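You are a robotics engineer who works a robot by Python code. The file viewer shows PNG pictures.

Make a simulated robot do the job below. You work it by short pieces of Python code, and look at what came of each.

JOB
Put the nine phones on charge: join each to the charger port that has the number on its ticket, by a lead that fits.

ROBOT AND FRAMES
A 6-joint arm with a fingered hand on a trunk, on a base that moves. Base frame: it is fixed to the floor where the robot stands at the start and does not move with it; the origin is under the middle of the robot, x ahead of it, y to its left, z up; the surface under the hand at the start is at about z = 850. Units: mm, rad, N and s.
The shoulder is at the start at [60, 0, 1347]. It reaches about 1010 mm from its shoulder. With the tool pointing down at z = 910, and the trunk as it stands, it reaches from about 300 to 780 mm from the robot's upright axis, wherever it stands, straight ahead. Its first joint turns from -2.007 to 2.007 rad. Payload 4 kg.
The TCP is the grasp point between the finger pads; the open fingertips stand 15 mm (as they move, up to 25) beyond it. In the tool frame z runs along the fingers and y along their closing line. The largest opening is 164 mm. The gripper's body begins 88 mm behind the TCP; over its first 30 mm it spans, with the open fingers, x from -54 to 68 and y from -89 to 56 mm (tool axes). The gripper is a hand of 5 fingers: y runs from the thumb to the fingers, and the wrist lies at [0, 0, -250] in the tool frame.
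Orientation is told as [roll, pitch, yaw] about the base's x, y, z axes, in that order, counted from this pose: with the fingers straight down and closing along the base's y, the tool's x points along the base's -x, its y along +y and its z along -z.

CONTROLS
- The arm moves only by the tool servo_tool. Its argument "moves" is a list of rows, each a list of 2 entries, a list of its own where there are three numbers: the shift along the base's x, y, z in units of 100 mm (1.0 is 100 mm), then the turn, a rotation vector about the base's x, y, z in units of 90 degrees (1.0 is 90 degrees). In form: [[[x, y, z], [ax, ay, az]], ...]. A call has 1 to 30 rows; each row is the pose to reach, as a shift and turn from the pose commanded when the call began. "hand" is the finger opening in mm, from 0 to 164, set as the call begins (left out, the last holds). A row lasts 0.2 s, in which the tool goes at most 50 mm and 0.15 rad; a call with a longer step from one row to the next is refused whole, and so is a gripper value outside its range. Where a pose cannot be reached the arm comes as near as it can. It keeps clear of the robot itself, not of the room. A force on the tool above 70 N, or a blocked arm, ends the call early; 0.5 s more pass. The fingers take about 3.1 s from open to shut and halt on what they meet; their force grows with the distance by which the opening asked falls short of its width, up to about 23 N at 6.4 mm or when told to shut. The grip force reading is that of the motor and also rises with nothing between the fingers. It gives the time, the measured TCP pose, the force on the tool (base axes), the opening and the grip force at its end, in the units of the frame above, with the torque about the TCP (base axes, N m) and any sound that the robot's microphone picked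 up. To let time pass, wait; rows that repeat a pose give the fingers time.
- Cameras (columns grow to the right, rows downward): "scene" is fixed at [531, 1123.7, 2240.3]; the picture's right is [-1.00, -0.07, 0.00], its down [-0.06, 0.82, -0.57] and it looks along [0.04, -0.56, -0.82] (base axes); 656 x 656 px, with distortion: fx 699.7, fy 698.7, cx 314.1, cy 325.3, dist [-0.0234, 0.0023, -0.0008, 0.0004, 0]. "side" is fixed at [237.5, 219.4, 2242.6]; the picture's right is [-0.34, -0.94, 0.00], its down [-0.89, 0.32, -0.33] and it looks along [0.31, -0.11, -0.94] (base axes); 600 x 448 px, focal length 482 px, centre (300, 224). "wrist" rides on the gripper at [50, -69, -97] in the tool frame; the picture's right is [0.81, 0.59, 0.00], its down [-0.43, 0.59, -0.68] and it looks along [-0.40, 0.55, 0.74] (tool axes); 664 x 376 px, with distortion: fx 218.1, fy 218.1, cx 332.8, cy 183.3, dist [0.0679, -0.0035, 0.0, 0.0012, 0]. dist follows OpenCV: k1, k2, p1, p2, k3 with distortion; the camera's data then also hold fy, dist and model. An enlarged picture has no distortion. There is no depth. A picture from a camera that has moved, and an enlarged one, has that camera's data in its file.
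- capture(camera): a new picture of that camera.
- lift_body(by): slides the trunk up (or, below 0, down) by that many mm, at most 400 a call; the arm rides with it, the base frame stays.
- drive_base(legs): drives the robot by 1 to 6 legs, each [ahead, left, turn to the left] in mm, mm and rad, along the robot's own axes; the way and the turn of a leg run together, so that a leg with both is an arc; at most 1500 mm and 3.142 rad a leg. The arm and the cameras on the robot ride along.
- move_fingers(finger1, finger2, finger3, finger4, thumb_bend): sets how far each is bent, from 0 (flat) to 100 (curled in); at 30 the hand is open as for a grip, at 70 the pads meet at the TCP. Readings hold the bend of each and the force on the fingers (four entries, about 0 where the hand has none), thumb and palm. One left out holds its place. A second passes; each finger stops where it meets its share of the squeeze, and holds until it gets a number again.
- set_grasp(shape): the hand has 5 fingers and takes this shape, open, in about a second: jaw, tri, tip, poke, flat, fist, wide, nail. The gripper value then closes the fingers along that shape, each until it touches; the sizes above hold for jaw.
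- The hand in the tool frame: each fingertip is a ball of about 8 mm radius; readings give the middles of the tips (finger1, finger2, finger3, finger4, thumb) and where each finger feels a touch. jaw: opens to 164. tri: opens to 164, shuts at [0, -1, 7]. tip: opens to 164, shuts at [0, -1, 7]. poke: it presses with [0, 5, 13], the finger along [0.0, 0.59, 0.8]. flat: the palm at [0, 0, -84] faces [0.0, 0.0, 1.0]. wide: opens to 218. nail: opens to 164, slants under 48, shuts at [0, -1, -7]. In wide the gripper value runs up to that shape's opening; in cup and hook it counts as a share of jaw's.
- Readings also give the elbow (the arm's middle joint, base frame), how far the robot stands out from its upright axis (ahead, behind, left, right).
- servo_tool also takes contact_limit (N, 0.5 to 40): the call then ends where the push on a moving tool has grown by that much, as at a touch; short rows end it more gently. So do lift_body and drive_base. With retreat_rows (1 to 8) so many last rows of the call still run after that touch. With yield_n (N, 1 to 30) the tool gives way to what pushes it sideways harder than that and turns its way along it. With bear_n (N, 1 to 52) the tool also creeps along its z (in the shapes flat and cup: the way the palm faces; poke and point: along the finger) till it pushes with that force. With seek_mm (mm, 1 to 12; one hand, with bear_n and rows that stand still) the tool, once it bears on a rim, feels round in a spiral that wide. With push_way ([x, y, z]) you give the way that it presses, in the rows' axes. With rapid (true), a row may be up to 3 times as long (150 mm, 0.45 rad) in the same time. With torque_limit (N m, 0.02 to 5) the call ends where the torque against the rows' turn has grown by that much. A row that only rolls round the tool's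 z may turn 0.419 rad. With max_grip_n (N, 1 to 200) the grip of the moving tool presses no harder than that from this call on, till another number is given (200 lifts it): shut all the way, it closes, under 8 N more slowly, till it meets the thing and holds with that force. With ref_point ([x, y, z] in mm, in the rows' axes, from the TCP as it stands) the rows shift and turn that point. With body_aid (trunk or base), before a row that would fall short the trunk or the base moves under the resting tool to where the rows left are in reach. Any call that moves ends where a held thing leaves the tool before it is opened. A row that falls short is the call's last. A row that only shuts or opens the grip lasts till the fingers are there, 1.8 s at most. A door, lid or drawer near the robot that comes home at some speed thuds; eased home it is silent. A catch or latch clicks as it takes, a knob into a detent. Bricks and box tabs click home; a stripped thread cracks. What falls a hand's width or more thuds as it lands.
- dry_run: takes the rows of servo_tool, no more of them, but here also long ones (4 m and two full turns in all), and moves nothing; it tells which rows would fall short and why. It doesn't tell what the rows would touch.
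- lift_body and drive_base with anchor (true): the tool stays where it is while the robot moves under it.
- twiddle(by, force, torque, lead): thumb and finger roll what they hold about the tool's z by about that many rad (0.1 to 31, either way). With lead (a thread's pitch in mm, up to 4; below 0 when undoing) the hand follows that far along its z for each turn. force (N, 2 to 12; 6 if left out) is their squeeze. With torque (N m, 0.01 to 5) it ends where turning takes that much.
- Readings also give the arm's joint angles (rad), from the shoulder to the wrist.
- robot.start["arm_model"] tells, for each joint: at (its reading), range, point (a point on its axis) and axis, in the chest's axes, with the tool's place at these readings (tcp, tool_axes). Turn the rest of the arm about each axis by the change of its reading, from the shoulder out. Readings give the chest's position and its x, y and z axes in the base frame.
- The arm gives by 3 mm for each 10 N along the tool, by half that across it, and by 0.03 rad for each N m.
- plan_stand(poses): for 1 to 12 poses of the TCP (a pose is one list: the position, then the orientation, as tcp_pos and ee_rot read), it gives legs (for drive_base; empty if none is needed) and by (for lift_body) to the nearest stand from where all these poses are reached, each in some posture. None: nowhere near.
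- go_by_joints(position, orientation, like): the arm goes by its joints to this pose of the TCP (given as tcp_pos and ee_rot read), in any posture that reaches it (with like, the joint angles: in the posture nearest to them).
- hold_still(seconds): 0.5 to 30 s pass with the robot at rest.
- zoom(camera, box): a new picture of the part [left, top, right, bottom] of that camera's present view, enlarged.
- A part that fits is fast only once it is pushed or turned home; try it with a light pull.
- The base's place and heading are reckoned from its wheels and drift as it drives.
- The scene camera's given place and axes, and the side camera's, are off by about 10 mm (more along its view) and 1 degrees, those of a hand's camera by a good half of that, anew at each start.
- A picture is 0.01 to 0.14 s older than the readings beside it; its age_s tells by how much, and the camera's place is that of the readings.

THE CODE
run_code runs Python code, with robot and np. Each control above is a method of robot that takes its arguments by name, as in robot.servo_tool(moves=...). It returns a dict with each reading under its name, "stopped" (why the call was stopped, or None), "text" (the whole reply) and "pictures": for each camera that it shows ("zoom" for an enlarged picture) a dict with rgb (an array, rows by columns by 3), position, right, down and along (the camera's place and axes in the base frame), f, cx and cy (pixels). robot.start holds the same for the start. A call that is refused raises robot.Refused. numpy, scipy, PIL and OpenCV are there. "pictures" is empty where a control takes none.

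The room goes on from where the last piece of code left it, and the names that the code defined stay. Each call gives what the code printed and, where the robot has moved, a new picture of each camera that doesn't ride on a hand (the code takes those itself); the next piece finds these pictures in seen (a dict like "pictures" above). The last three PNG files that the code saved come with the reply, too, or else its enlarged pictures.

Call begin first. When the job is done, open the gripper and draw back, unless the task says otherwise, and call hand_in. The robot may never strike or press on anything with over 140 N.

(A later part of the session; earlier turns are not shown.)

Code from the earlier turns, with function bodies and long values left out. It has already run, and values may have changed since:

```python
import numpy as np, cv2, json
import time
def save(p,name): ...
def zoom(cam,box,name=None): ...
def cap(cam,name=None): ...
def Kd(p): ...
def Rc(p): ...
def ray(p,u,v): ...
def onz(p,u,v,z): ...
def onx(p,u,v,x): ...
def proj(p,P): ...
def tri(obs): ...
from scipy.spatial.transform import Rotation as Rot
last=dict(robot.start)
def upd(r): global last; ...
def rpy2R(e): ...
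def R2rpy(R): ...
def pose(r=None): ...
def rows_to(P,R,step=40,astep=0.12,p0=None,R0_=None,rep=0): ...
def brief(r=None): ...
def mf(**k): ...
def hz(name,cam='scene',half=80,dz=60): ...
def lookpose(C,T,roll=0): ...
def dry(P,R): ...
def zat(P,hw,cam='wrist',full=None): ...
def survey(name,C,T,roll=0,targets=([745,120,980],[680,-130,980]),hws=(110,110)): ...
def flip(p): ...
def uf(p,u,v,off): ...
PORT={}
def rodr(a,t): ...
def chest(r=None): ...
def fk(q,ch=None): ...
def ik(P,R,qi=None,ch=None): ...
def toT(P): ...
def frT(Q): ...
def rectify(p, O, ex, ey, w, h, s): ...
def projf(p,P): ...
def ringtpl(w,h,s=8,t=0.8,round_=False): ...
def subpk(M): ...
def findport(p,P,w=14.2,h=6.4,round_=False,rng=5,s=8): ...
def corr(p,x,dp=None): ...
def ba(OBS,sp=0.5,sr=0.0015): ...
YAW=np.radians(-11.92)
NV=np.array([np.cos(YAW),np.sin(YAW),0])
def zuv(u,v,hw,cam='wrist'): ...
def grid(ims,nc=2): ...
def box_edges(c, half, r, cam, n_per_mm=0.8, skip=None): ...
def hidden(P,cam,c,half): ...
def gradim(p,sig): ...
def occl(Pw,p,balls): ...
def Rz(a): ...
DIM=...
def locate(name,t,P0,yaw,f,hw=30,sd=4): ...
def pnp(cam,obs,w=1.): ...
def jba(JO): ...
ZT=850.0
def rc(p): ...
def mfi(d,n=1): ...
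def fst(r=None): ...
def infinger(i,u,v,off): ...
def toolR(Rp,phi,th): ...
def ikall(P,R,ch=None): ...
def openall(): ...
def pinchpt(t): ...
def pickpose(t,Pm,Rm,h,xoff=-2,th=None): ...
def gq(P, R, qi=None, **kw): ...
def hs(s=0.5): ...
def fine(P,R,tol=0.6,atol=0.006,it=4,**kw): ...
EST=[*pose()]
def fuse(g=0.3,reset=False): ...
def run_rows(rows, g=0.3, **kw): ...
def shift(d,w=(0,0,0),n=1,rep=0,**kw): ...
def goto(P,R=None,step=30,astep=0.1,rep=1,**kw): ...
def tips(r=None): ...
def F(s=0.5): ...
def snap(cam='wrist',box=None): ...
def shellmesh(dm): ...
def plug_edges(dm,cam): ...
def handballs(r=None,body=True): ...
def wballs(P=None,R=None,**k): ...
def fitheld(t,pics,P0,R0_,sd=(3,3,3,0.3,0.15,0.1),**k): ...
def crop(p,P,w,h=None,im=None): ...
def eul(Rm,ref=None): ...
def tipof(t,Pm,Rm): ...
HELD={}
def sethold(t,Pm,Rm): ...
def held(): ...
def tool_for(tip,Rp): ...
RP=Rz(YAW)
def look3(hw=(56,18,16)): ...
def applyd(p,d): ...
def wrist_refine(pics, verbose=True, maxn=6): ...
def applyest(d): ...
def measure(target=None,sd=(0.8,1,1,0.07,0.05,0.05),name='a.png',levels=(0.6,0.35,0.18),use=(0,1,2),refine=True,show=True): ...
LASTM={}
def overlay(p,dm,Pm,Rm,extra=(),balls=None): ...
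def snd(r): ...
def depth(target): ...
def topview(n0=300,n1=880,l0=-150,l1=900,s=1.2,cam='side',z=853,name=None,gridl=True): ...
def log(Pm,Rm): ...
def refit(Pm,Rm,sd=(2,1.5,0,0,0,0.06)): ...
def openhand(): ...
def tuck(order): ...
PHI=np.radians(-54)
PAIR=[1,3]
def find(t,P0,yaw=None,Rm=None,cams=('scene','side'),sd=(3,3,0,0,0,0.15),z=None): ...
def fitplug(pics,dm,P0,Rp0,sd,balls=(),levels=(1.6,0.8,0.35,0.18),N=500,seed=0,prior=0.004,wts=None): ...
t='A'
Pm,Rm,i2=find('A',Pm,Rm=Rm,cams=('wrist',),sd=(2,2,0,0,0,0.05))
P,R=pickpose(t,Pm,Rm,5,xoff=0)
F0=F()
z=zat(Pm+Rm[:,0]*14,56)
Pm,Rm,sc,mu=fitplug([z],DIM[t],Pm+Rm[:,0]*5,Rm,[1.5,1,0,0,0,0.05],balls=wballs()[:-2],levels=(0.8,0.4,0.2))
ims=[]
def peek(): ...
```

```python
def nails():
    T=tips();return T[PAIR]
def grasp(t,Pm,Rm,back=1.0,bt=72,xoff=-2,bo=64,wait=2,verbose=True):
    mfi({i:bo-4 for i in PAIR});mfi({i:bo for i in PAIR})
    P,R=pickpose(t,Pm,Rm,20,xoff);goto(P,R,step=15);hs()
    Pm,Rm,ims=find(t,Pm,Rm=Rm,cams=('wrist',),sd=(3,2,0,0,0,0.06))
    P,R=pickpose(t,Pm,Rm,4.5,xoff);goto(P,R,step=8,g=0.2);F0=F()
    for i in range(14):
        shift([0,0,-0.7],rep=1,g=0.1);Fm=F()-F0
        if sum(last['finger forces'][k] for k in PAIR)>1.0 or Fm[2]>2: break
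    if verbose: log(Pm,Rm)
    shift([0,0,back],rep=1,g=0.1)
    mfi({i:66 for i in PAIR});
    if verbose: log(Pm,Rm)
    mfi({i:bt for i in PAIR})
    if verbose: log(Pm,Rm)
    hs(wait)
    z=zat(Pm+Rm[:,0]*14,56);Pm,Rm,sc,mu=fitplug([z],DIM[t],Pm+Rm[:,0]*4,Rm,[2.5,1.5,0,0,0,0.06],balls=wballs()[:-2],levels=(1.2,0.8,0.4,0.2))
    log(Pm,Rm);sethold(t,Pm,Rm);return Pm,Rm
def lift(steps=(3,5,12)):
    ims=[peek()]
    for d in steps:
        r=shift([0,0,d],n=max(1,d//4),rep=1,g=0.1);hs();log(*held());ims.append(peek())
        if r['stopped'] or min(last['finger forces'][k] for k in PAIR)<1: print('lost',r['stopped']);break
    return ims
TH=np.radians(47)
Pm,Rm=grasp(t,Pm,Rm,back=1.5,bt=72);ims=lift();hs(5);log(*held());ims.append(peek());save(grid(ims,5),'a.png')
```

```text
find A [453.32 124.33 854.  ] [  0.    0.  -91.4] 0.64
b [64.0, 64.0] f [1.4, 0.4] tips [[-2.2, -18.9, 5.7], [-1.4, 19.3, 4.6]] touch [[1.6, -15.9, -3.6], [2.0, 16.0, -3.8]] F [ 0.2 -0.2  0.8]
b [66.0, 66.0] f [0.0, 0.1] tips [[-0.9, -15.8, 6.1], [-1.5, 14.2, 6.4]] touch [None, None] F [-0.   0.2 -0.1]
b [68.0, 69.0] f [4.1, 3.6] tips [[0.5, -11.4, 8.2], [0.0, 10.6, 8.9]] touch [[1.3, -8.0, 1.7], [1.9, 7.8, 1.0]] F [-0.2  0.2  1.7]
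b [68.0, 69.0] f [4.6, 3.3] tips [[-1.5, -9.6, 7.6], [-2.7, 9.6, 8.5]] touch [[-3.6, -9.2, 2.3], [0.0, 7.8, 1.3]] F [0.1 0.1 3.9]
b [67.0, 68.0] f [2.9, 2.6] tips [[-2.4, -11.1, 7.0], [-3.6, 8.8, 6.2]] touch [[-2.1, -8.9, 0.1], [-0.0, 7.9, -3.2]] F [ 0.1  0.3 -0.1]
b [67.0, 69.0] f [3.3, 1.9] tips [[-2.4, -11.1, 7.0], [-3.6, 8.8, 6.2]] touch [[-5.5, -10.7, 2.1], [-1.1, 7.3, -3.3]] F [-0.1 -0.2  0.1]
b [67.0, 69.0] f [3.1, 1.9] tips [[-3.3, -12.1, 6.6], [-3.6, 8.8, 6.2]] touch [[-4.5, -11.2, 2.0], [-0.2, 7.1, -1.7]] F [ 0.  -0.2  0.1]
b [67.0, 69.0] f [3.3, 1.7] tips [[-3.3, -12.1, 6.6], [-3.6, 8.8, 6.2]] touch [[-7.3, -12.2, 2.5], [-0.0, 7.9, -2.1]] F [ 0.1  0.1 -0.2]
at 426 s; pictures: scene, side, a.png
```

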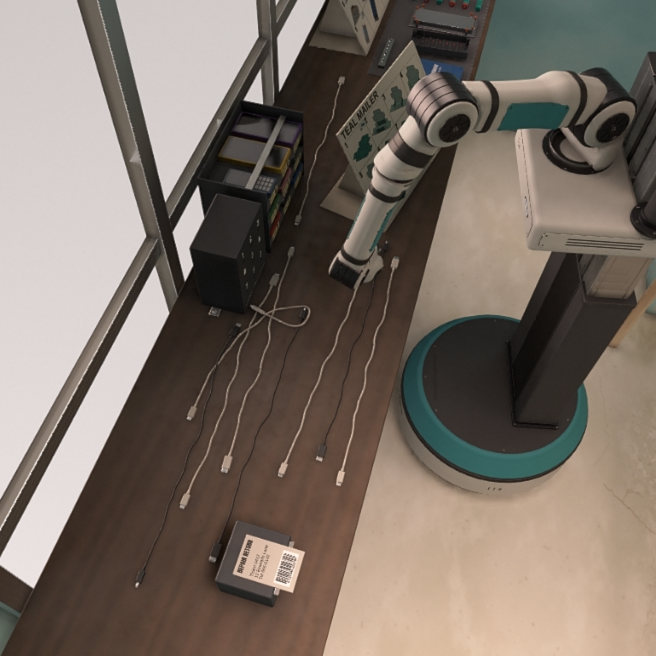

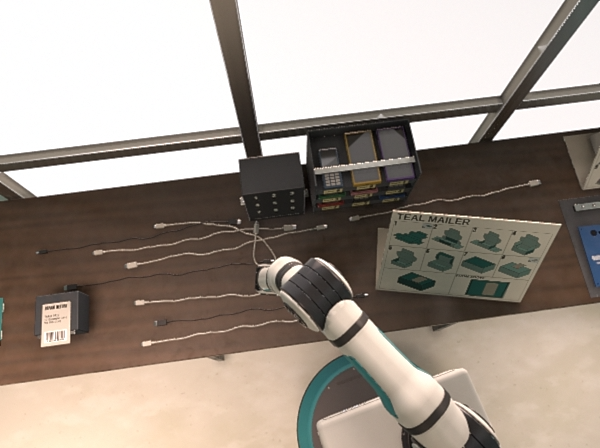

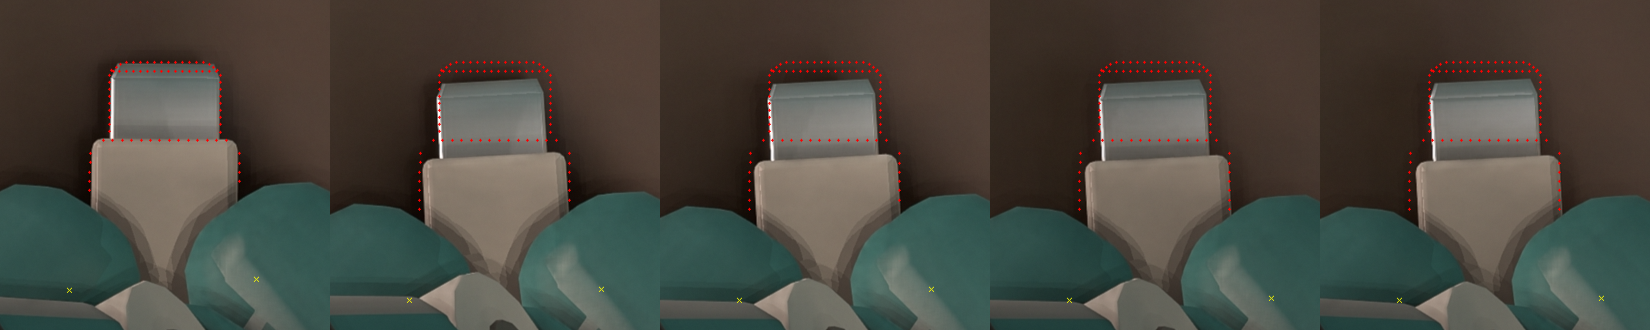

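```python
ims=[]
for b in(73,74,76,78):
    mfi({i:b for i in PAIR});hs(1);log(*held());ims.append(peek())
    if min(last['finger forces'][k] for k in PAIR)<1: break
hs(5);log(*held());ims.append(peek());save(grid(ims,5),'a.png');fst()
```

```text
b [68.0, 69.0] f [4.5, 4.6] tips [[0.2, -10.9, 9.7], [-4.4, 8.1, 6.5]] touch [[3.7, -8.8, -0.7], [-0.1, 6.5, -0.9]] F [-0.  -0.1  0.1]
b [71.0, 72.0] f [0.0, 0.0] tips [[-0.5, -6.5, 12.3], [-7.0, 2.8, 7.9]] touch [None, None] F [ 0.1 -0.1  0. ]
b [72.0, 72.0] f [0.0, 0.0] tips [[-0.6, -6.0, 14.4], [-7.0, 2.8, 7.9]] touch [None, None] F [-0.  0. -0.]
[91.0, 72.0, 100.0, 72.0, 89.0] [[-14.7, 10.6, -28.5], [6.8, 0.6, 4.1], [14.1, -19.7, -54.8], [-5.6, 2.8, 3.8], [-0.2, 13.5, -9.8]] [0.0, 0.0, 0.0, 0.0, 0.1, 0.0] 0.1 9.5
at 435 s; pictures: scene, side, a.png
```

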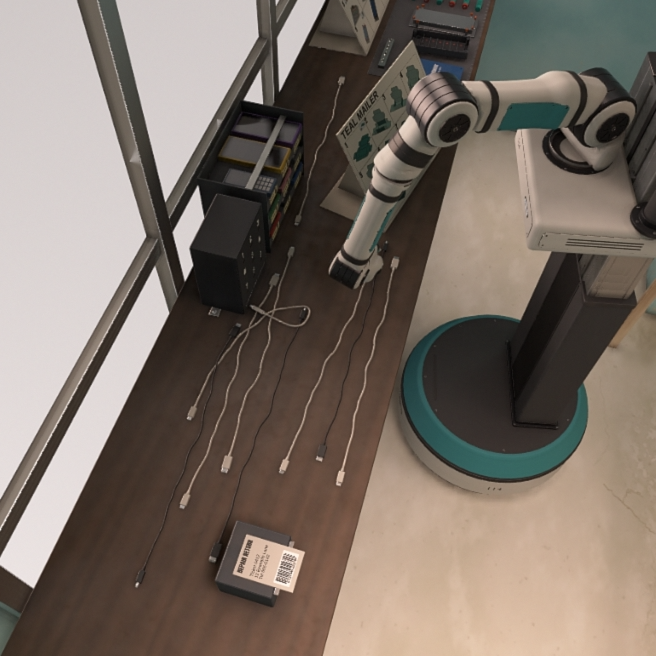

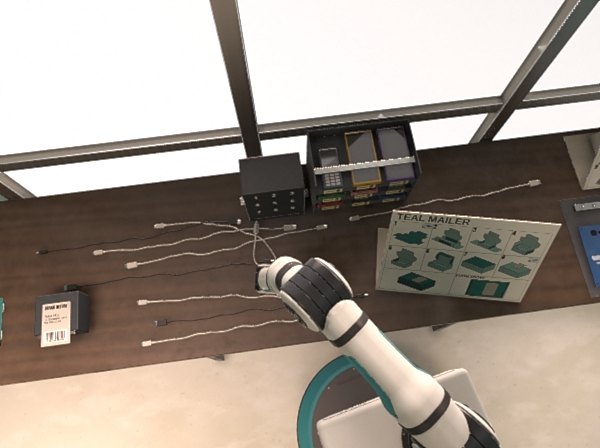

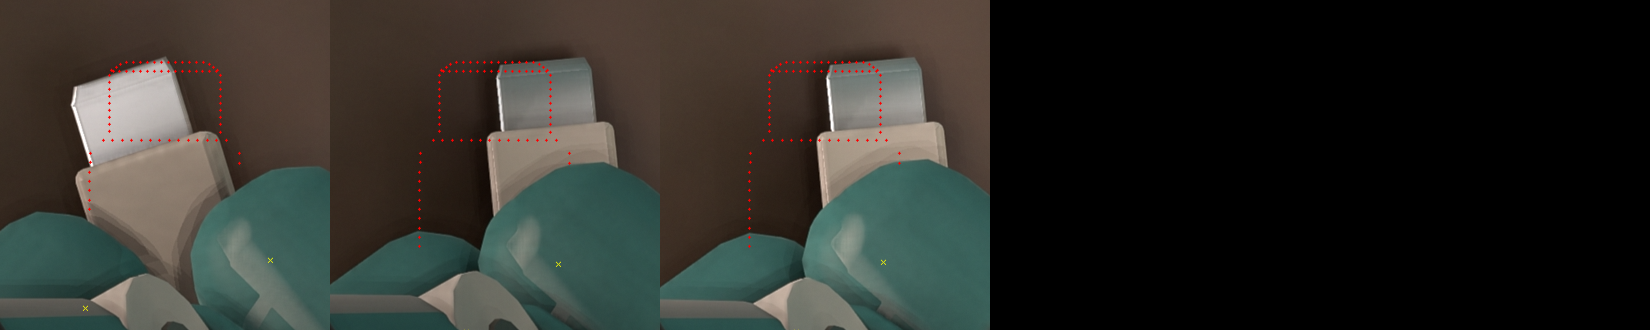

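```python
Pm,Rm=held();mfi({i:60 for i in PAIR});shift([0,0,15],n=2);hs();HELD.clear()
Pm,Rm,ims=find(t,Pm-Rm[:,1]*6+Rm[:,0]*5,Rm=Rm,cams=('wrist',),sd=(5,4,0,0,0,0.12))
Pm,Rm=grasp(t,Pm,Rm,back=1.5,bt=72,xoff=-2);ims=lift()
if min(last['finger forces'][k] for k in PAIR)>1:
    gq(np.array([540,90,920.]),toolR(Rz(np.radians(-60)),PHI,TH),step=12,astep=0.06);log(*held());ims.append(peek())
    gq(frT([620,190,920.]),toolR(RP,PHI,TH),step=12,astep=0.06);hs();log(*held());ims.append(peek());print(last['joint angles'])
save(grid([cv2.resize(i,(220,220)) for i in ims],6),'b.png')
measure(PORT[9],sd=(1.5,1.5,2,0.15,0.12,0.08),levels=(1.0,0.6,0.3,0.18),show=2);
```

```text
find A [446.43 116.26 854.  ] [  0.   -0.  -85.5] 0.65
find A [447.36 115.62 854.  ] [  0.   -0.  -85.3] 0.55
b [64.0, 64.0] f [1.9, 1.0] tips [[-3.2, -18.1, 4.7], [-3.2, 18.6, 4.3]] touch [[2.2, -16.7, -5.4], [1.1, 15.3, -4.1]] F [0.4 0.3 2.6]
b [66.0, 66.0] f [0.0, 0.1] tips [[-1.7, -16.8, 7.3], [-2.0, 15.1, 6.2]] touch [None, None] F [0.1 0.1 0.6]
b [66.0, 69.0] f [5.4, 5.4] tips [[1.9, -13.8, 6.8], [1.4, 9.6, 9.8]] touch [[1.7, -8.1, 4.2], [3.9, 8.2, 2.0]] F [-0.4 -0.2  1.9]
b [66.0, 69.0] f [5.5, 5.3] tips [[-0.8, -14.3, 6.8], [-1.4, 9.1, 9.8]] touch [[-0.4, -7.7, 4.2], [0.3, 7.4, 1.2]] F [-1.2 -0.4  3.4]
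b [67.0, 70.0] f [4.6, 3.4] tips [[-0.4, -11.7, 7.4], [-2.5, 7.8, 8.8]] touch [[-0.0, -9.2, 1.0], [1.2, 6.8, 0.5]] F [-0.8 -0.   2.9]
b [66.0, 71.0] f [3.0, 2.3] tips [[-2.0, -12.6, 4.5], [-3.0, 6.8, 10.6]] touch [[-0.9, -12.0, -2.2], [0.7, 3.9, 1.6]] F [ 0.2 -0.1  0.2]
b [66.0, 71.0] f [2.7, 2.3] tips [[-2.0, -12.6, 4.5], [-3.1, 6.0, 11.5]] touch [[-0.0, -11.7, -2.3], [0.6, 3.0, 1.8]] F [-0.1 -0.3 -0.1]
b [66.0, 71.0] f [3.4, 2.3] tips [[-2.0, -12.6, 4.5], [-2.3, 7.2, 11.1]] touch [[-3.1, -12.2, -0.9], [0.9, 4.3, 1.8]] F [-0.4 -0.3  0.5]
b [66.0, 71.0] f [3.3, 2.3] tips [[-2.0, -12.6, 4.5], [-2.3, 7.2, 11.1]] touch [[-2.2, -12.1, -0.2], [1.1, 3.4, 1.1]] F [-0.3  0.3 -0.2]
[-0.227, 1.051, 0.0, 1.96, 0.496, -0.702, 2.429]
ports [('c', 9), ('p', 7), ('c', 8), ('c', 7), ('p', 2)] corr [ 0.67 -1.07  0.48] [ 0.  -0.6 -0. ] res [ 0. -0. -0. -0.  0.  0. -0. -0.  0. -0.]
tip [-45.06 -40.5    4.65] rpy [ 17.59  -7.89 -10.12] score 0.23 chg [-0.6 -1.8 -1.2] [17.1 -9.4 -8.6]
at 465 s; pictures: scene, side, b.png, a.png
```

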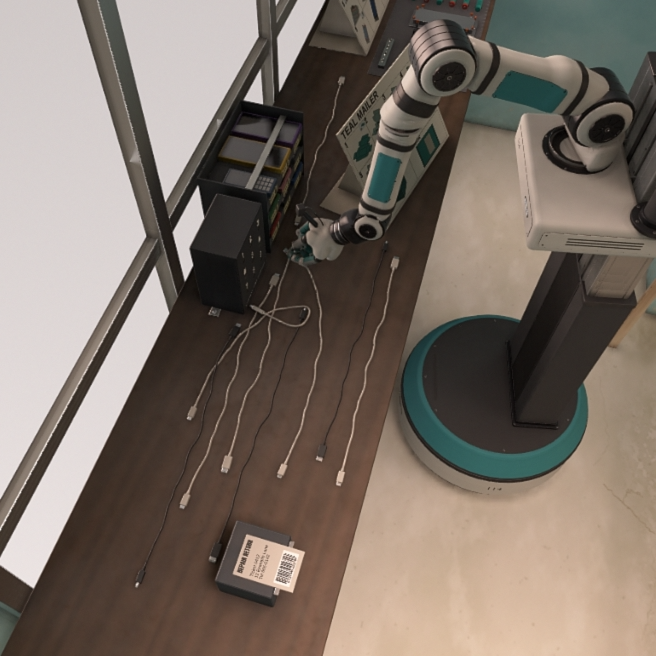

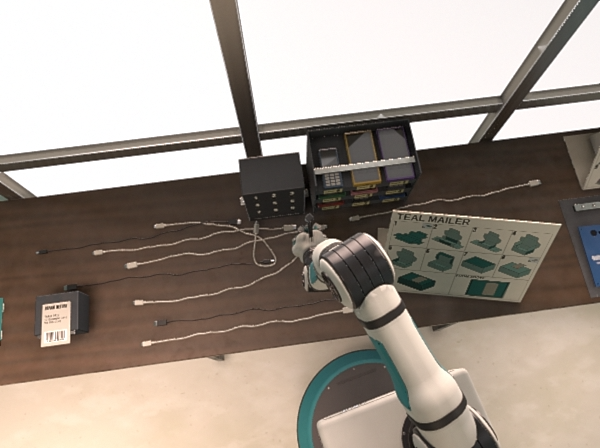

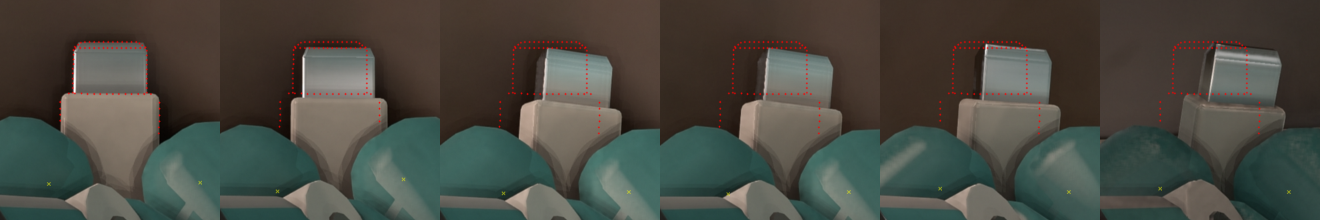

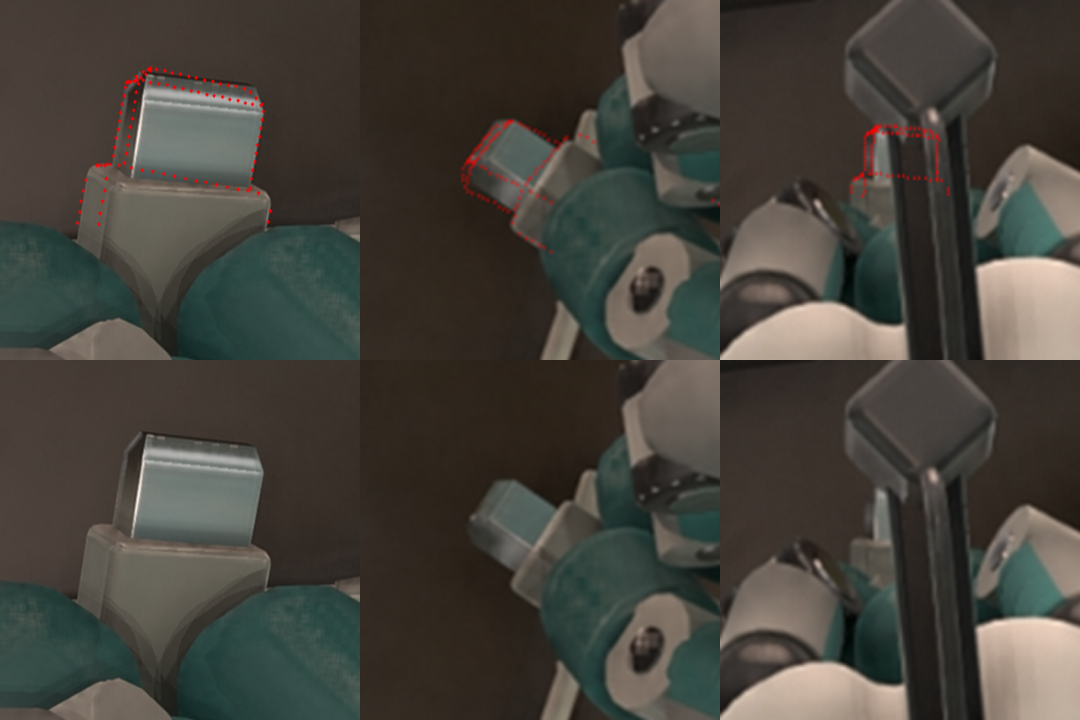

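```python
def fitmulti(t,pics,Pm,Rm,n=8,spread=(0.15,0.15,0.1),seed=0):
    rng=np.random.default_rng(seed);res=[];bl=wballs()[:-2]
    c=Pm+Rm[:,0]*DIM[t]['L']/2
    for i in range(n):
        R1=Rm@Rot.from_rotvec(rng.standard_normal(3)*spread*(i>0)).as_matrix()
        P2,R2,sc,mu=fitplug(pics,DIM[t],c-R1[:,0]*DIM[t]['L']/2,R1,(1.5,1.5,2,0.1,0.08,0.06),balls=bl,levels=(0.9,0.5,0.25),N=220,seed=i,prior=0.001);res.append((sc,P2,R2))
    res.sort(key=lambda x:-x[0]);print([(round(s,2),eul(R).round().tolist()) for s,P,R in res[:4]])
    P2,R2,sc,mu=fitplug(pics,DIM[t],res[0][1],res[0][2],(0.5,0.5,0.7,0.05,0.04,0.03),balls=bl,levels=(0.35,0.25,0.18),N=400,prior=0.001)
    return P2,R2,sc
def showfit(t,pics,P2,R2,ex=(),name='a.png',raw=False):
    bl=wballs()[:-2]
    ims=[cv2.resize(crop(p,P2+R2[:,0]*14,300 if p['cam']=='wrist' else 160,im=overlay(p,DIM[t],P2,R2,ex,balls=bl) if k==0 else None),(360,360),interpolation=cv2.INTER_CUBIC) for k in((0,1) if raw else (0,)) for p in pics]
    if name: save(grid(ims,len(pics)),name)
    return ims
t0=time.time();P2,R2,sc=fitmulti(t,LASTM['pics'],*held(),n=10);print(time.time()-t0,toT(tipof(t,P2,R2)),eul(R2),sc);showfit(t,LASTM['pics'],P2,R2);sethold(t,P2,R2)
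def faceclear(P,R):
    B=wballs(P,R);v=np.array([toT(c)[0]+r-693.5 if toT(c)[2]-r*0.7<1063 else -99 for c,r in B]);
    return np.round(v[:45].reshape(5,9).max(1),0),round(v[45:-2].max()),round(v[-2:].max())
print(faceclear(*tool_for(PORT[9]+4*NV,RP)));print((tips()-P2)@R2)
```

```text
[(0.34, [24.0, -16.0, -8.0]), (0.33, [25.0, -16.0, -9.0]), (0.33, [22.0, -16.0, -9.0]), (0.32, [22.0, -16.0, -9.0])]
6.3511412143707275 [648.18 183.41 908.23] [ 24.76 -15.55  -8.4 ] 0.32890370895251786
(array([ -3.,  -8., -18.,  -9.,  -7.]), -19, 22)
[[-30.88  17.56  31.29]
 [  1.92  -6.32  11.18]
 [ -8.72  30.62  72.57]
 [  0.66  14.49   9.38]
 [-14.28   0.64  24.35]]
at 465 s; pictures: a.png
```

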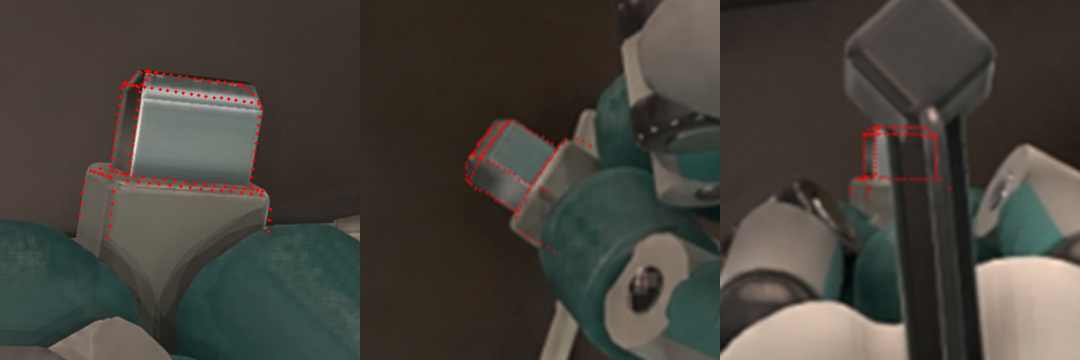

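```python
def dq(P,R):
    q,e=ik(P,R);return q.round(2),round(e,1)
tg=PORT[3]
P,R=tool_for(tg-30*NV,RP);print(dq(P,R),faceclear(*tool_for(tg+5*NV,RP)))
gq(EST[0]+[0,0,60]-10*NV,EST[1],step=12);gq(P,R,step=12,astep=0.05);hs();log(*held())
def measure2(tg,n=5,raw=False,name='a.png',spread=(0.08,0.08,0.06)):
    applyest(wrist_refine(None,False));pics=look3((56,40,40));t=HELD['t'];Pm,Rm=held()
    P2,R2,sc=fitmulti(t,pics,Pm,Rm,n=n,spread=spread);sethold(t,P2,R2)
    print('tip',depth(tg),'rpy',eul(R2).round(1),'sc',round(sc,2));LASTM.update(pics=pics,P=P2,R=R2,sc=sc,ims=showfit(t,pics,P2,R2,[tg],name,raw));return P2,R2
measure2(tg);P,R=tool_for(tg-6*NV,RP);gq(P,R,step=6,astep=0.03);hs();log(*held());measure2(tg,raw=True);print(faceclear(*tool_for(tg+5*NV,RP)))
```

```text
(array([-0.35,  0.82,  0.  ,  1.75,  1.93, -0.55,  0.74]), 0.0) (array([-11.,  -7., -18.,  -8.,  -6.]), -99, -99)
b [66.0, 71.0] f [3.8, 2.3] tips [[1.9, -6.3, 11.2], [0.7, 14.5, 9.4]] touch [[0.7, -7.7, 8.0], [1.4, 7.9, 1.3]] F [-0.2  0.1 -0.5]
[(0.48, [-24.0, 6.0, 0.0]), (0.47, [-22.0, 5.0, 0.0]), (0.46, [-22.0, 5.0, 0.0]), (0.45, [29.0, 2.0, 2.0])]
tip [-30.28  -1.94  -5.6 ] rpy [-22.8   4.8  -0.7] sc 0.46
b [66.0, 71.0] f [3.5, 2.3] tips [[2.0, -6.7, 7.2], [0.6, 13.2, 13.6]] touch [[1.7, -6.2, 1.6], [2.1, 9.9, 3.3]] F [-0.1  0.2 -0.2]
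[(0.28, [10.0, -10.0, -6.0]), (0.27, [6.0, -6.0, -1.0]), (0.26, [2.0, -0.0, -1.0]), (0.26, [3.0, -2.0, -1.0])]
tip [-4.41 -0.4   9.61] rpy [ 10.7 -10.5  -6.9] sc 0.27
(array([ -5.,  -6., -13.,  -8.,  -9.]), -99, -99)
at 474 s; pictures: scene, side, a.png
```

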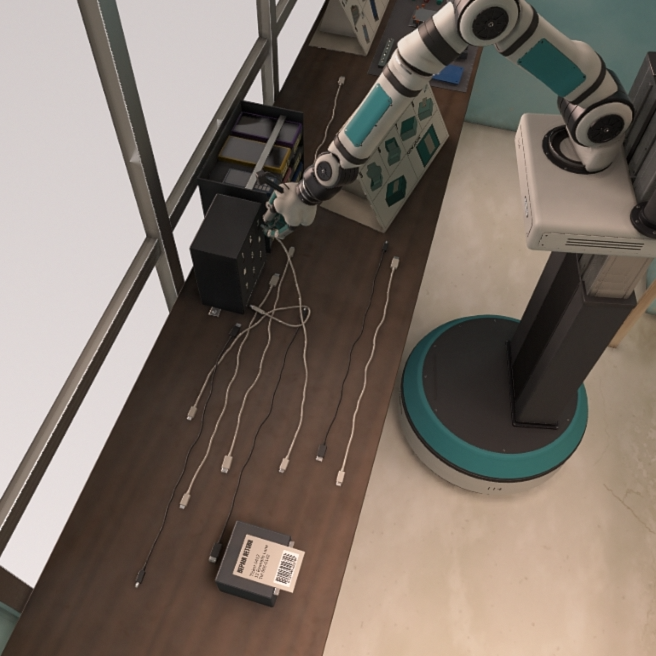

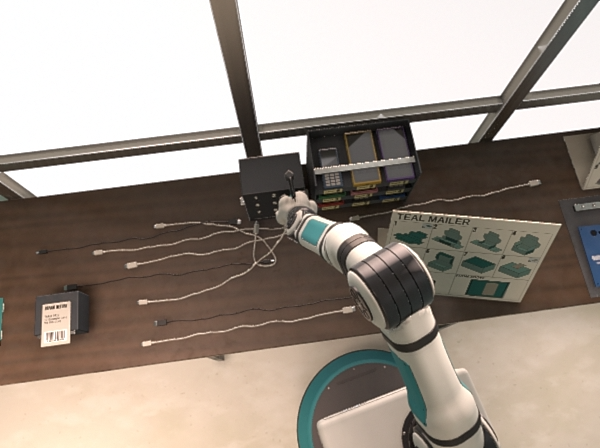

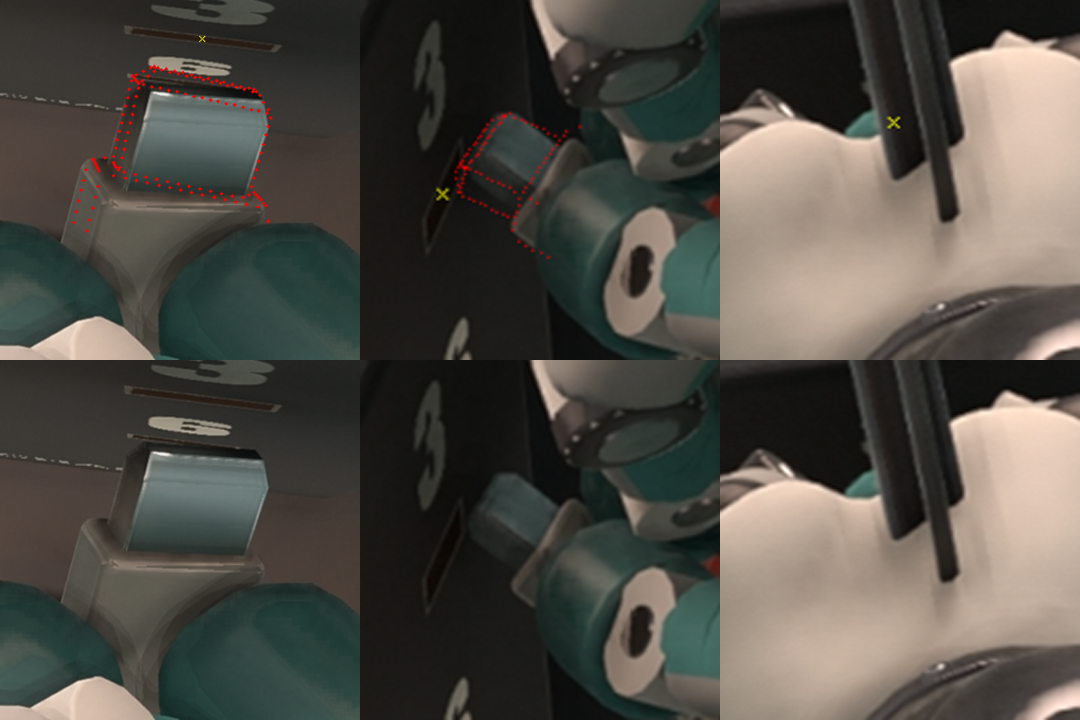

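```python
goto(EST[0]-50*NV,step=10)
Rp=Rz(np.radians(-60));gq(np.array([540,90,930.]),toolR(Rp,PHI,np.radians(35)),step=12,astep=0.06)
Rp=Rz(YAW-np.pi/2);P,R=pickpose('A',frT([490,125,854.]),Rp,25,th=np.radians(35));gq(P,R,step=12,astep=0.06);fst()
F0=F()
for i in range(16):
    r=shift([0,0,-2],rep=1,g=0.1);Fm=F()-F0
    if Fm[2]>0.8 or r['stopped']: break
print(i,Fm);mfi({i:60 for i in PAIR});HELD.clear();shift([0,0,30],n=3);hs()
Pm,Rm,ims=find('A',frT([490,125,854.]),Rm=Rp,cams=('wrist',),sd=(6,5,0,0,0,0.15));save(grid(ims),'a.png')
```

```text
[91.0, 66.0, 100.0, 71.0, 89.0] [[-15.4, 9.9, -29.7], [6.7, 11.5, 9.8], [14.0, -19.0, -55.5], [-6.7, -3.9, 5.2], [0.1, 13.9, -9.7]] [0.0, 3.3, 0.0, 2.2, 0.1, 0.1] 2.5 9.9
7 [0.77 0.15 2.47]
find A [488.18 124.31 854.  ] [  0.    0.  -90.4] 0.65
at 495 s; pictures: scene, side, a.png
```

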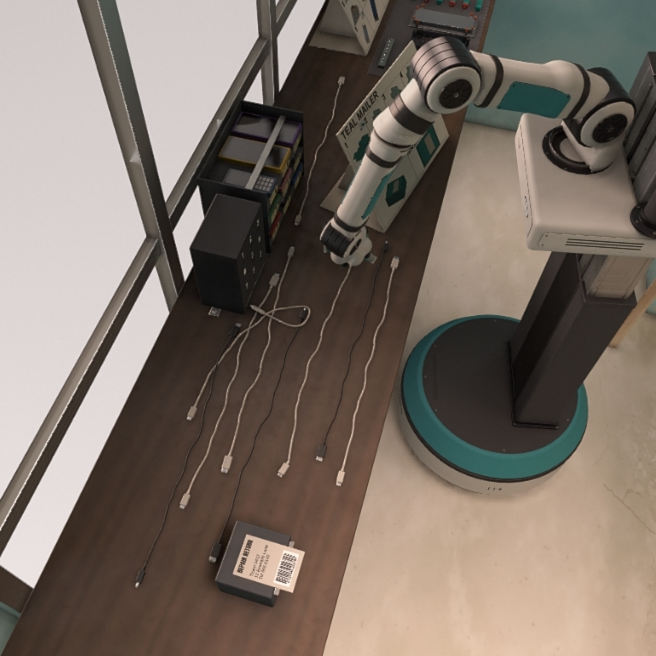

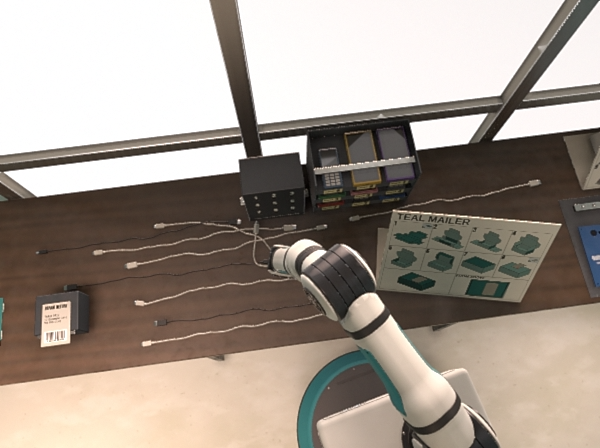

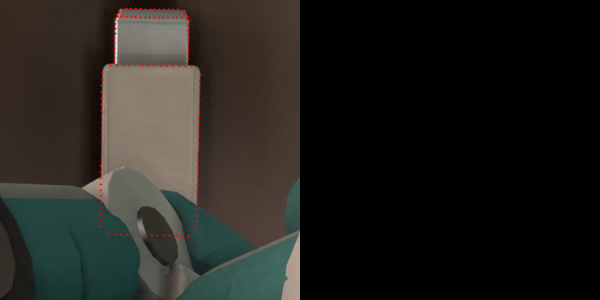

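```python
shift([0,0,130],n=5)
PHI=np.radians(18);AV=np.array([np.cos(PHI),np.sin(PHI),0]);PAIR=[2,4];TH=np.radians(45)
gq(np.array([540,200,1060.]),toolR(Rz(np.radians(-50)),PHI,TH));gq(np.array([560,260,1060.]),toolR(RP,PHI,TH));print(last['joint angles'])
def nailpose(w=30,order=(3,0)):
    if last['shape']=='fingers': openhand()
    upd(robot.set_grasp(shape='nail'));shift([0,0,0],rep=1,hand=w);hs(1)
    tuck(order);fst()
nailpose(30)
ims=[snap()];z1=hz(None,half=45,dz=20);z1b=hz(None,'side',half=35,dz=20)
mfi({2:80,4:80});fst();ims.append(snap());hs(1);fst()
save(grid(ims),'a.png');save(grid([z1,z1b]),'b.png')
```

```text
[-0.733, 0.674, 0.0, 2.08, 1.37, -0.618, 0.707]
[89.0, 68.0, 69.0, 100.0, 59.0] [[-15.4, 5.2, -25.8], [13.2, 20.1, -6.7], [-13.6, 18.1, -6.5], [19.8, 8.1, -49.6], [0.3, -23.4, -6.9]] [0.1, 0.0, 0.1, 0.0, 0.0, 0.0] 0.0 21.7
[89.0, 68.0, 70.0, 100.0, 74.0] [[-15.4, 5.2, -25.8], [13.2, 20.1, -6.7], [-6.7, 11.8, -0.4], [19.9, 8.4, -51.0], [-0.2, 2.8, -3.4]] [0.0, 0.0, 0.1, 0.0, 0.0, 0.0] 0.0 12.0
[89.0, 68.0, 70.0, 100.0, 77.0] [[-15.4, 5.2, -25.8], [13.2, 20.1, -6.7], [-5.6, 10.2, 3.2], [19.9, 8.4, -51.0], [0.4, 1.8, -1.2]] [0.1, 0.0, 0.1, 0.1, 0.0, 0.0] 0.0 14.3
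at 538 s; pictures: scene, side, a.png, b.png
```

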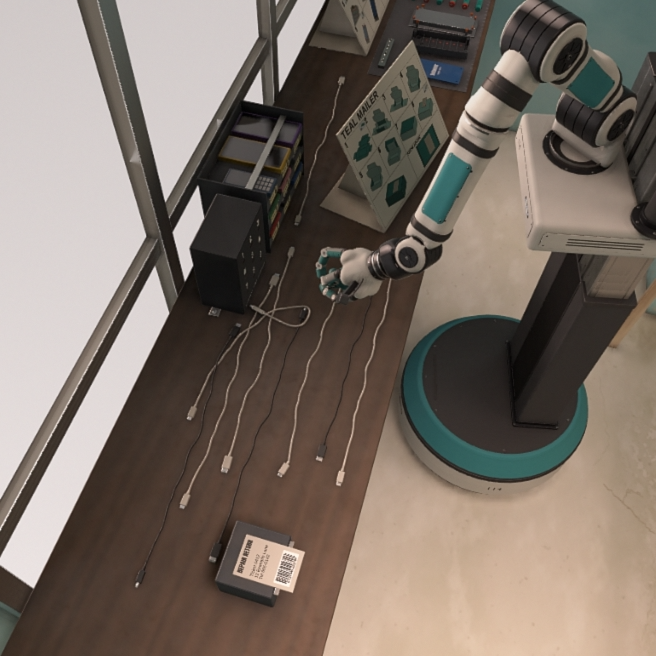

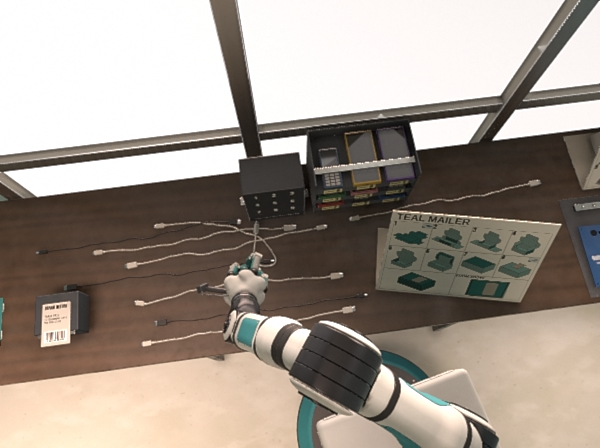

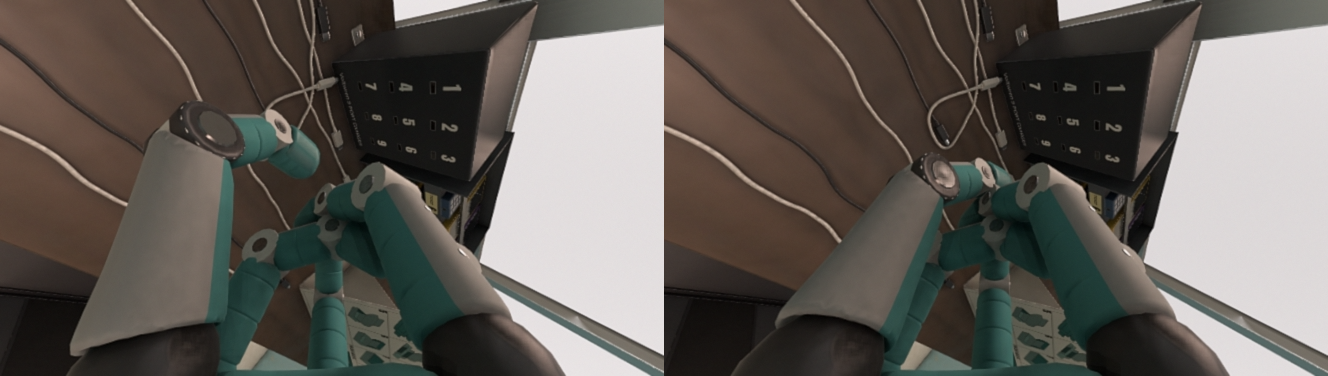

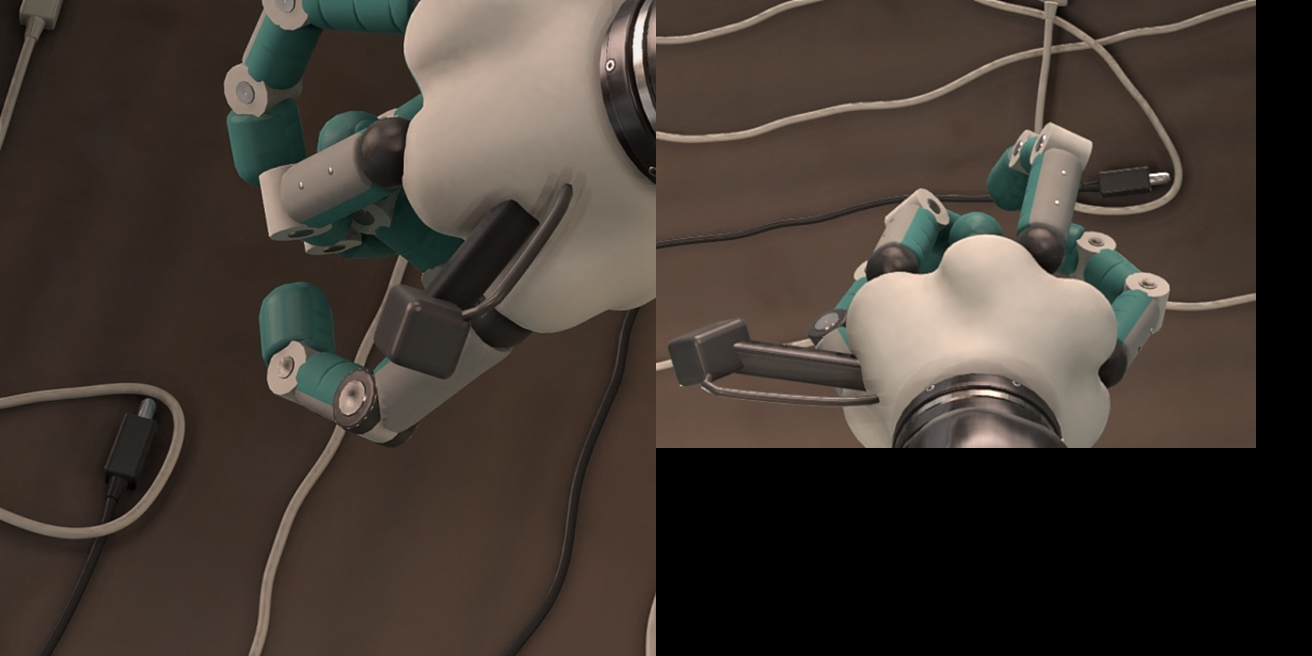

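```python
mfi({2:45,4:45},2);tuck([1]);mfi({2:60,4:59},2);fst()
def Rx(a): return Rot.from_euler('x',a).as_matrix()
def gpose(t,Pm,Rm,h,xoff,th,rho,yoff=0,psi=0):
    R=toolR(Rm@Rz(psi)@Rx(-rho),PHI,th);C=Pm+Rm[:,0]*xoff+Rm[:,1]*yoff;C[2]=ZT+8+h
    return C-R@pinchpt(t),R
def tlog(Pm,Rm):
    log(Pm,Rm);o=[i for i in range(5) if i not in PAIR and last['finger forces'][i]>0.5]
    if o or last['finger forces'][5]>0.5: print('   other',last['finger forces'],last.get('touch'))
t='A';TH=np.radians(48);rho=np.radians(14)
gq(np.array([540,160,1000.]),toolR(Rz(np.radians(-60)),PHI,TH))
P,R=gpose(t,Pm,Rm,100,-3,TH,rho);gq(P,R);print(last['joint angles'])
P,R=gpose(t,Pm,Rm,14,-3,TH,rho);gq(P,R,step=20);hs();tlog(Pm,Rm)
Pm,Rm,ims=find(t,Pm,Rm=Rm,cams=('wrist',),sd=(2,2,0,0,0,0.04))
P,R=gpose(t,Pm,Rm,11,-3,TH,rho);goto(P,R);F0=F()
def pk(Pm,Rm,w=330):
    z=zat(Pm+Rm[:,0]*6,60);return crop(z,Pm+Rm[:,0]*6,w,330,overlay(z,DIM[t],Pm,Rm,tips()[PAIR],balls=wballs()[:-2]))
ims=[pk(Pm,Rm)]
for i in range(18):
    shift([0,0,-1],rep=1,g=0.1);Fm=F()-F0;tlog(Pm,Rm)
    if last['finger forces'][2]>0.8 or Fm[2]>5: break
ims.append(pk(Pm,Rm));save(grid(ims),'a.png')
```

```text
[90.0, 79.0, 60.0, 100.0, 60.0] [[-17.0, 2.4, -28.0], [-0.7, 2.0, -13.0], [-16.6, 22.9, 8.2], [20.2, 7.7, -51.9], [0.0, -27.3, 3.9]] [0.0, 0.0, 0.0, 0.0, 0.1, 0.0] 0.0 32.0
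[-0.365, 1.112, 0.0, 1.532, 2.545, -1.257, 0.569]
b [60.0, 60.0] f [0.0, 0.0] tips [[-3.5, -27.4, 20.8], [-6.5, 24.6, 11.0]] touch [None, None] F [-0.4 -0.2 -0.5]
find A [487.41 125.53 854.  ] [  0.    0.  -91.6] 0.56
b [60.0, 60.0] f [0.0, 0.0] tips [[-3.1, -26.7, 16.3], [-6.4, 25.4, 6.7]] touch [None, None] F [-0.   0.   0.3]
b [60.0, 37.0] f [0.0, 5.3] tips [[-2.9, -26.6, 15.2], [-9.1, 26.0, 8.5]] touch [None, [-20.1, 44.9, -4.0]] F [-0.2 -1.   1.9]
b [60.0, 37.0] f [0.1, 5.9] tips [[-2.9, -26.5, 14.0], [-9.9, 26.5, 5.8]] touch [None, [-19.7, 46.5, -4.2]] F [ 1.1 -1.1  6.3]
at 558 s; pictures: scene, side, a.png
```

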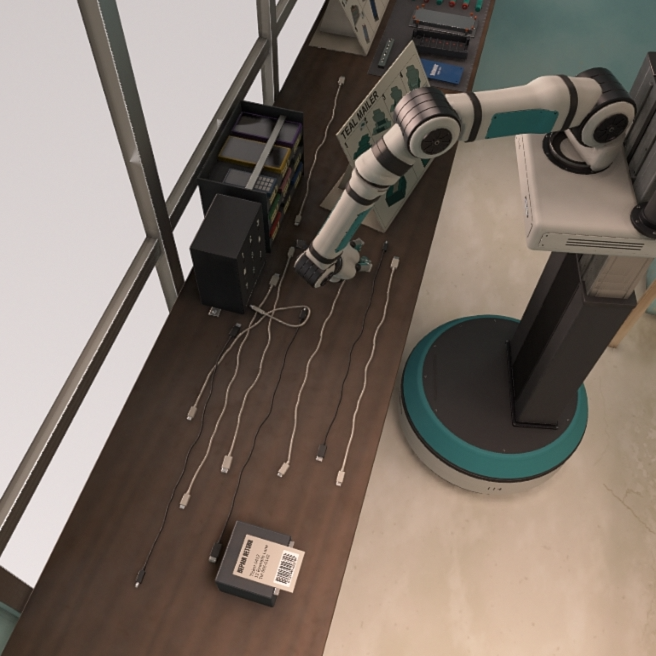

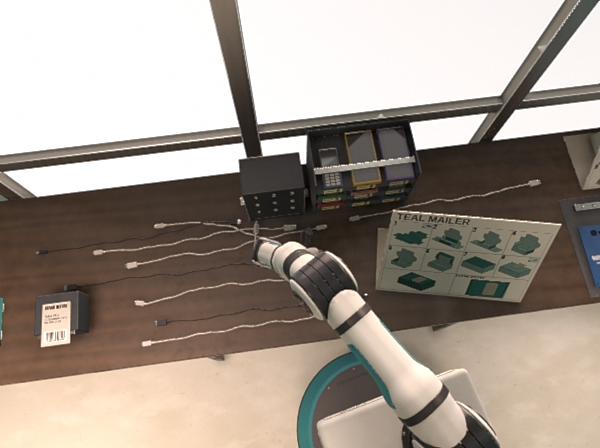

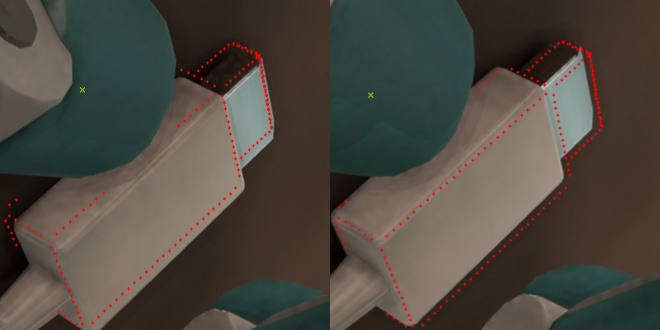

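```python
shift([0,0,12],n=2);mfi({4:45});mfi({2:63,4:63},2);fst()
rho=np.radians(6)
P,R=gpose(t,Pm,Rm,8,-3,TH,rho);goto(P,R,step=8,astep=0.04);hs();tlog(Pm,Rm)
Pm,Rm,ims=find(t,Pm,Rm=Rm,cams=('wrist',),sd=(2,2,0,0,0,0.04))
P,R=gpose(t,Pm,Rm,6,-3,TH,rho);goto(P,R);F0=F()
for i in range(18):
    shift([0,0,-1],rep=1,g=0.1);Fm=F()-F0;tlog(Pm,Rm)
    if last['finger forces'][2]>0.8 or Fm[2]>4: break
ims=[pk(Pm,Rm)]
mfi({2:66,4:66});tlog(Pm,Rm);ims.append(pk(Pm,Rm))
mfi({2:72,4:72});tlog(Pm,Rm);ims.append(pk(Pm,Rm));hs(1);tlog(Pm,Rm)
save(grid(ims,4),'a.png')
```

```text
[90.0, 79.0, 63.0, 100.0, 64.0] [[-17.0, 2.4, -28.0], [-0.7, 2.0, -13.0], [-12.4, 18.5, 6.8], [20.2, 7.7, -51.9], [-0.1, -12.8, -3.9]] [0.0, 0.0, 0.0, 0.0, 0.1, 0.1] 0.1 18.2
b [63.0, 64.0] f [0.1, 0.0] tips [[-2.8, -21.4, 12.8], [-8.1, 14.6, 15.9]] touch [None, None] F [-0.1  0.  -0.1]
find A [486.42 123.75 854.  ] [  0.   0. -91.] 0.52
b [63.0, 64.0] f [0.1, 0.0] tips [[-3.4, -21.0, 9.8], [-10.1, 16.0, 13.7]] touch [None, None] F [-0.4  0.2  0.2]
b [63.0, 64.0] f [0.0, 0.0] tips [[-3.4, -21.0, 8.7], [-10.8, 13.1, 13.5]] touch [None, None] F [-0.2 -0.6  0.3]
b [63.0, 64.0] f [0.1, 0.0] tips [[-3.4, -21.1, 7.7], [-11.7, 13.6, 14.3]] touch [None, None] F [ 0.  -0.1 -0.1]
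b [63.0, 64.0] f [0.1, 2.5] tips [[-3.4, -21.1, 6.4], [-9.3, 13.7, 11.2]] touch [None, [-7.0, 8.2, 3.4]] F [-0.4  0.1  1.2]
b [63.0, 64.0] f [0.1, 0.9] tips [[-3.4, -21.1, 5.3], [-10.7, 13.7, 11.2]] touch [None, [-7.2, 6.9, 6.1]] F [-0.   0.2  0.1]
b [64.0, 64.0] f [4.6, 0.1] tips [[-5.6, -20.4, 4.2], [-9.5, 13.4, 8.8]] touch [[-1.3, -18.0, -4.2], None] F [ 1.3 -0.2  3.4]
b [65.0, 66.0] f [0.7, 11.7] tips [[-3.1, -16.7, 3.7], [-9.0, 8.6, 10.2]] touch [[-0.4, -12.8, -3.7], [-9.5, 5.6, 6.3]] F [-0.5 -0.6  5.6]
b [67.0, 71.0] f [3.4, 11.7] tips [[-0.6, -10.4, 4.9], [-5.6, 2.6, 11.1]] touch [[-1.9, -5.7, 2.6], [-8.5, 1.8, 10.5]] F [-0.9 -1.2  4.9]
b [68.0, 72.0] f [2.7, 11.9] tips [[-0.5, -10.2, 4.6], [-5.6, 2.6, 11.1]] touch [[-1.9, -4.1, 4.8], [-7.2, 0.7, 8.9]] F [-0.6 -2.   4.9]
at 577 s; pictures: scene, side, a.png
```

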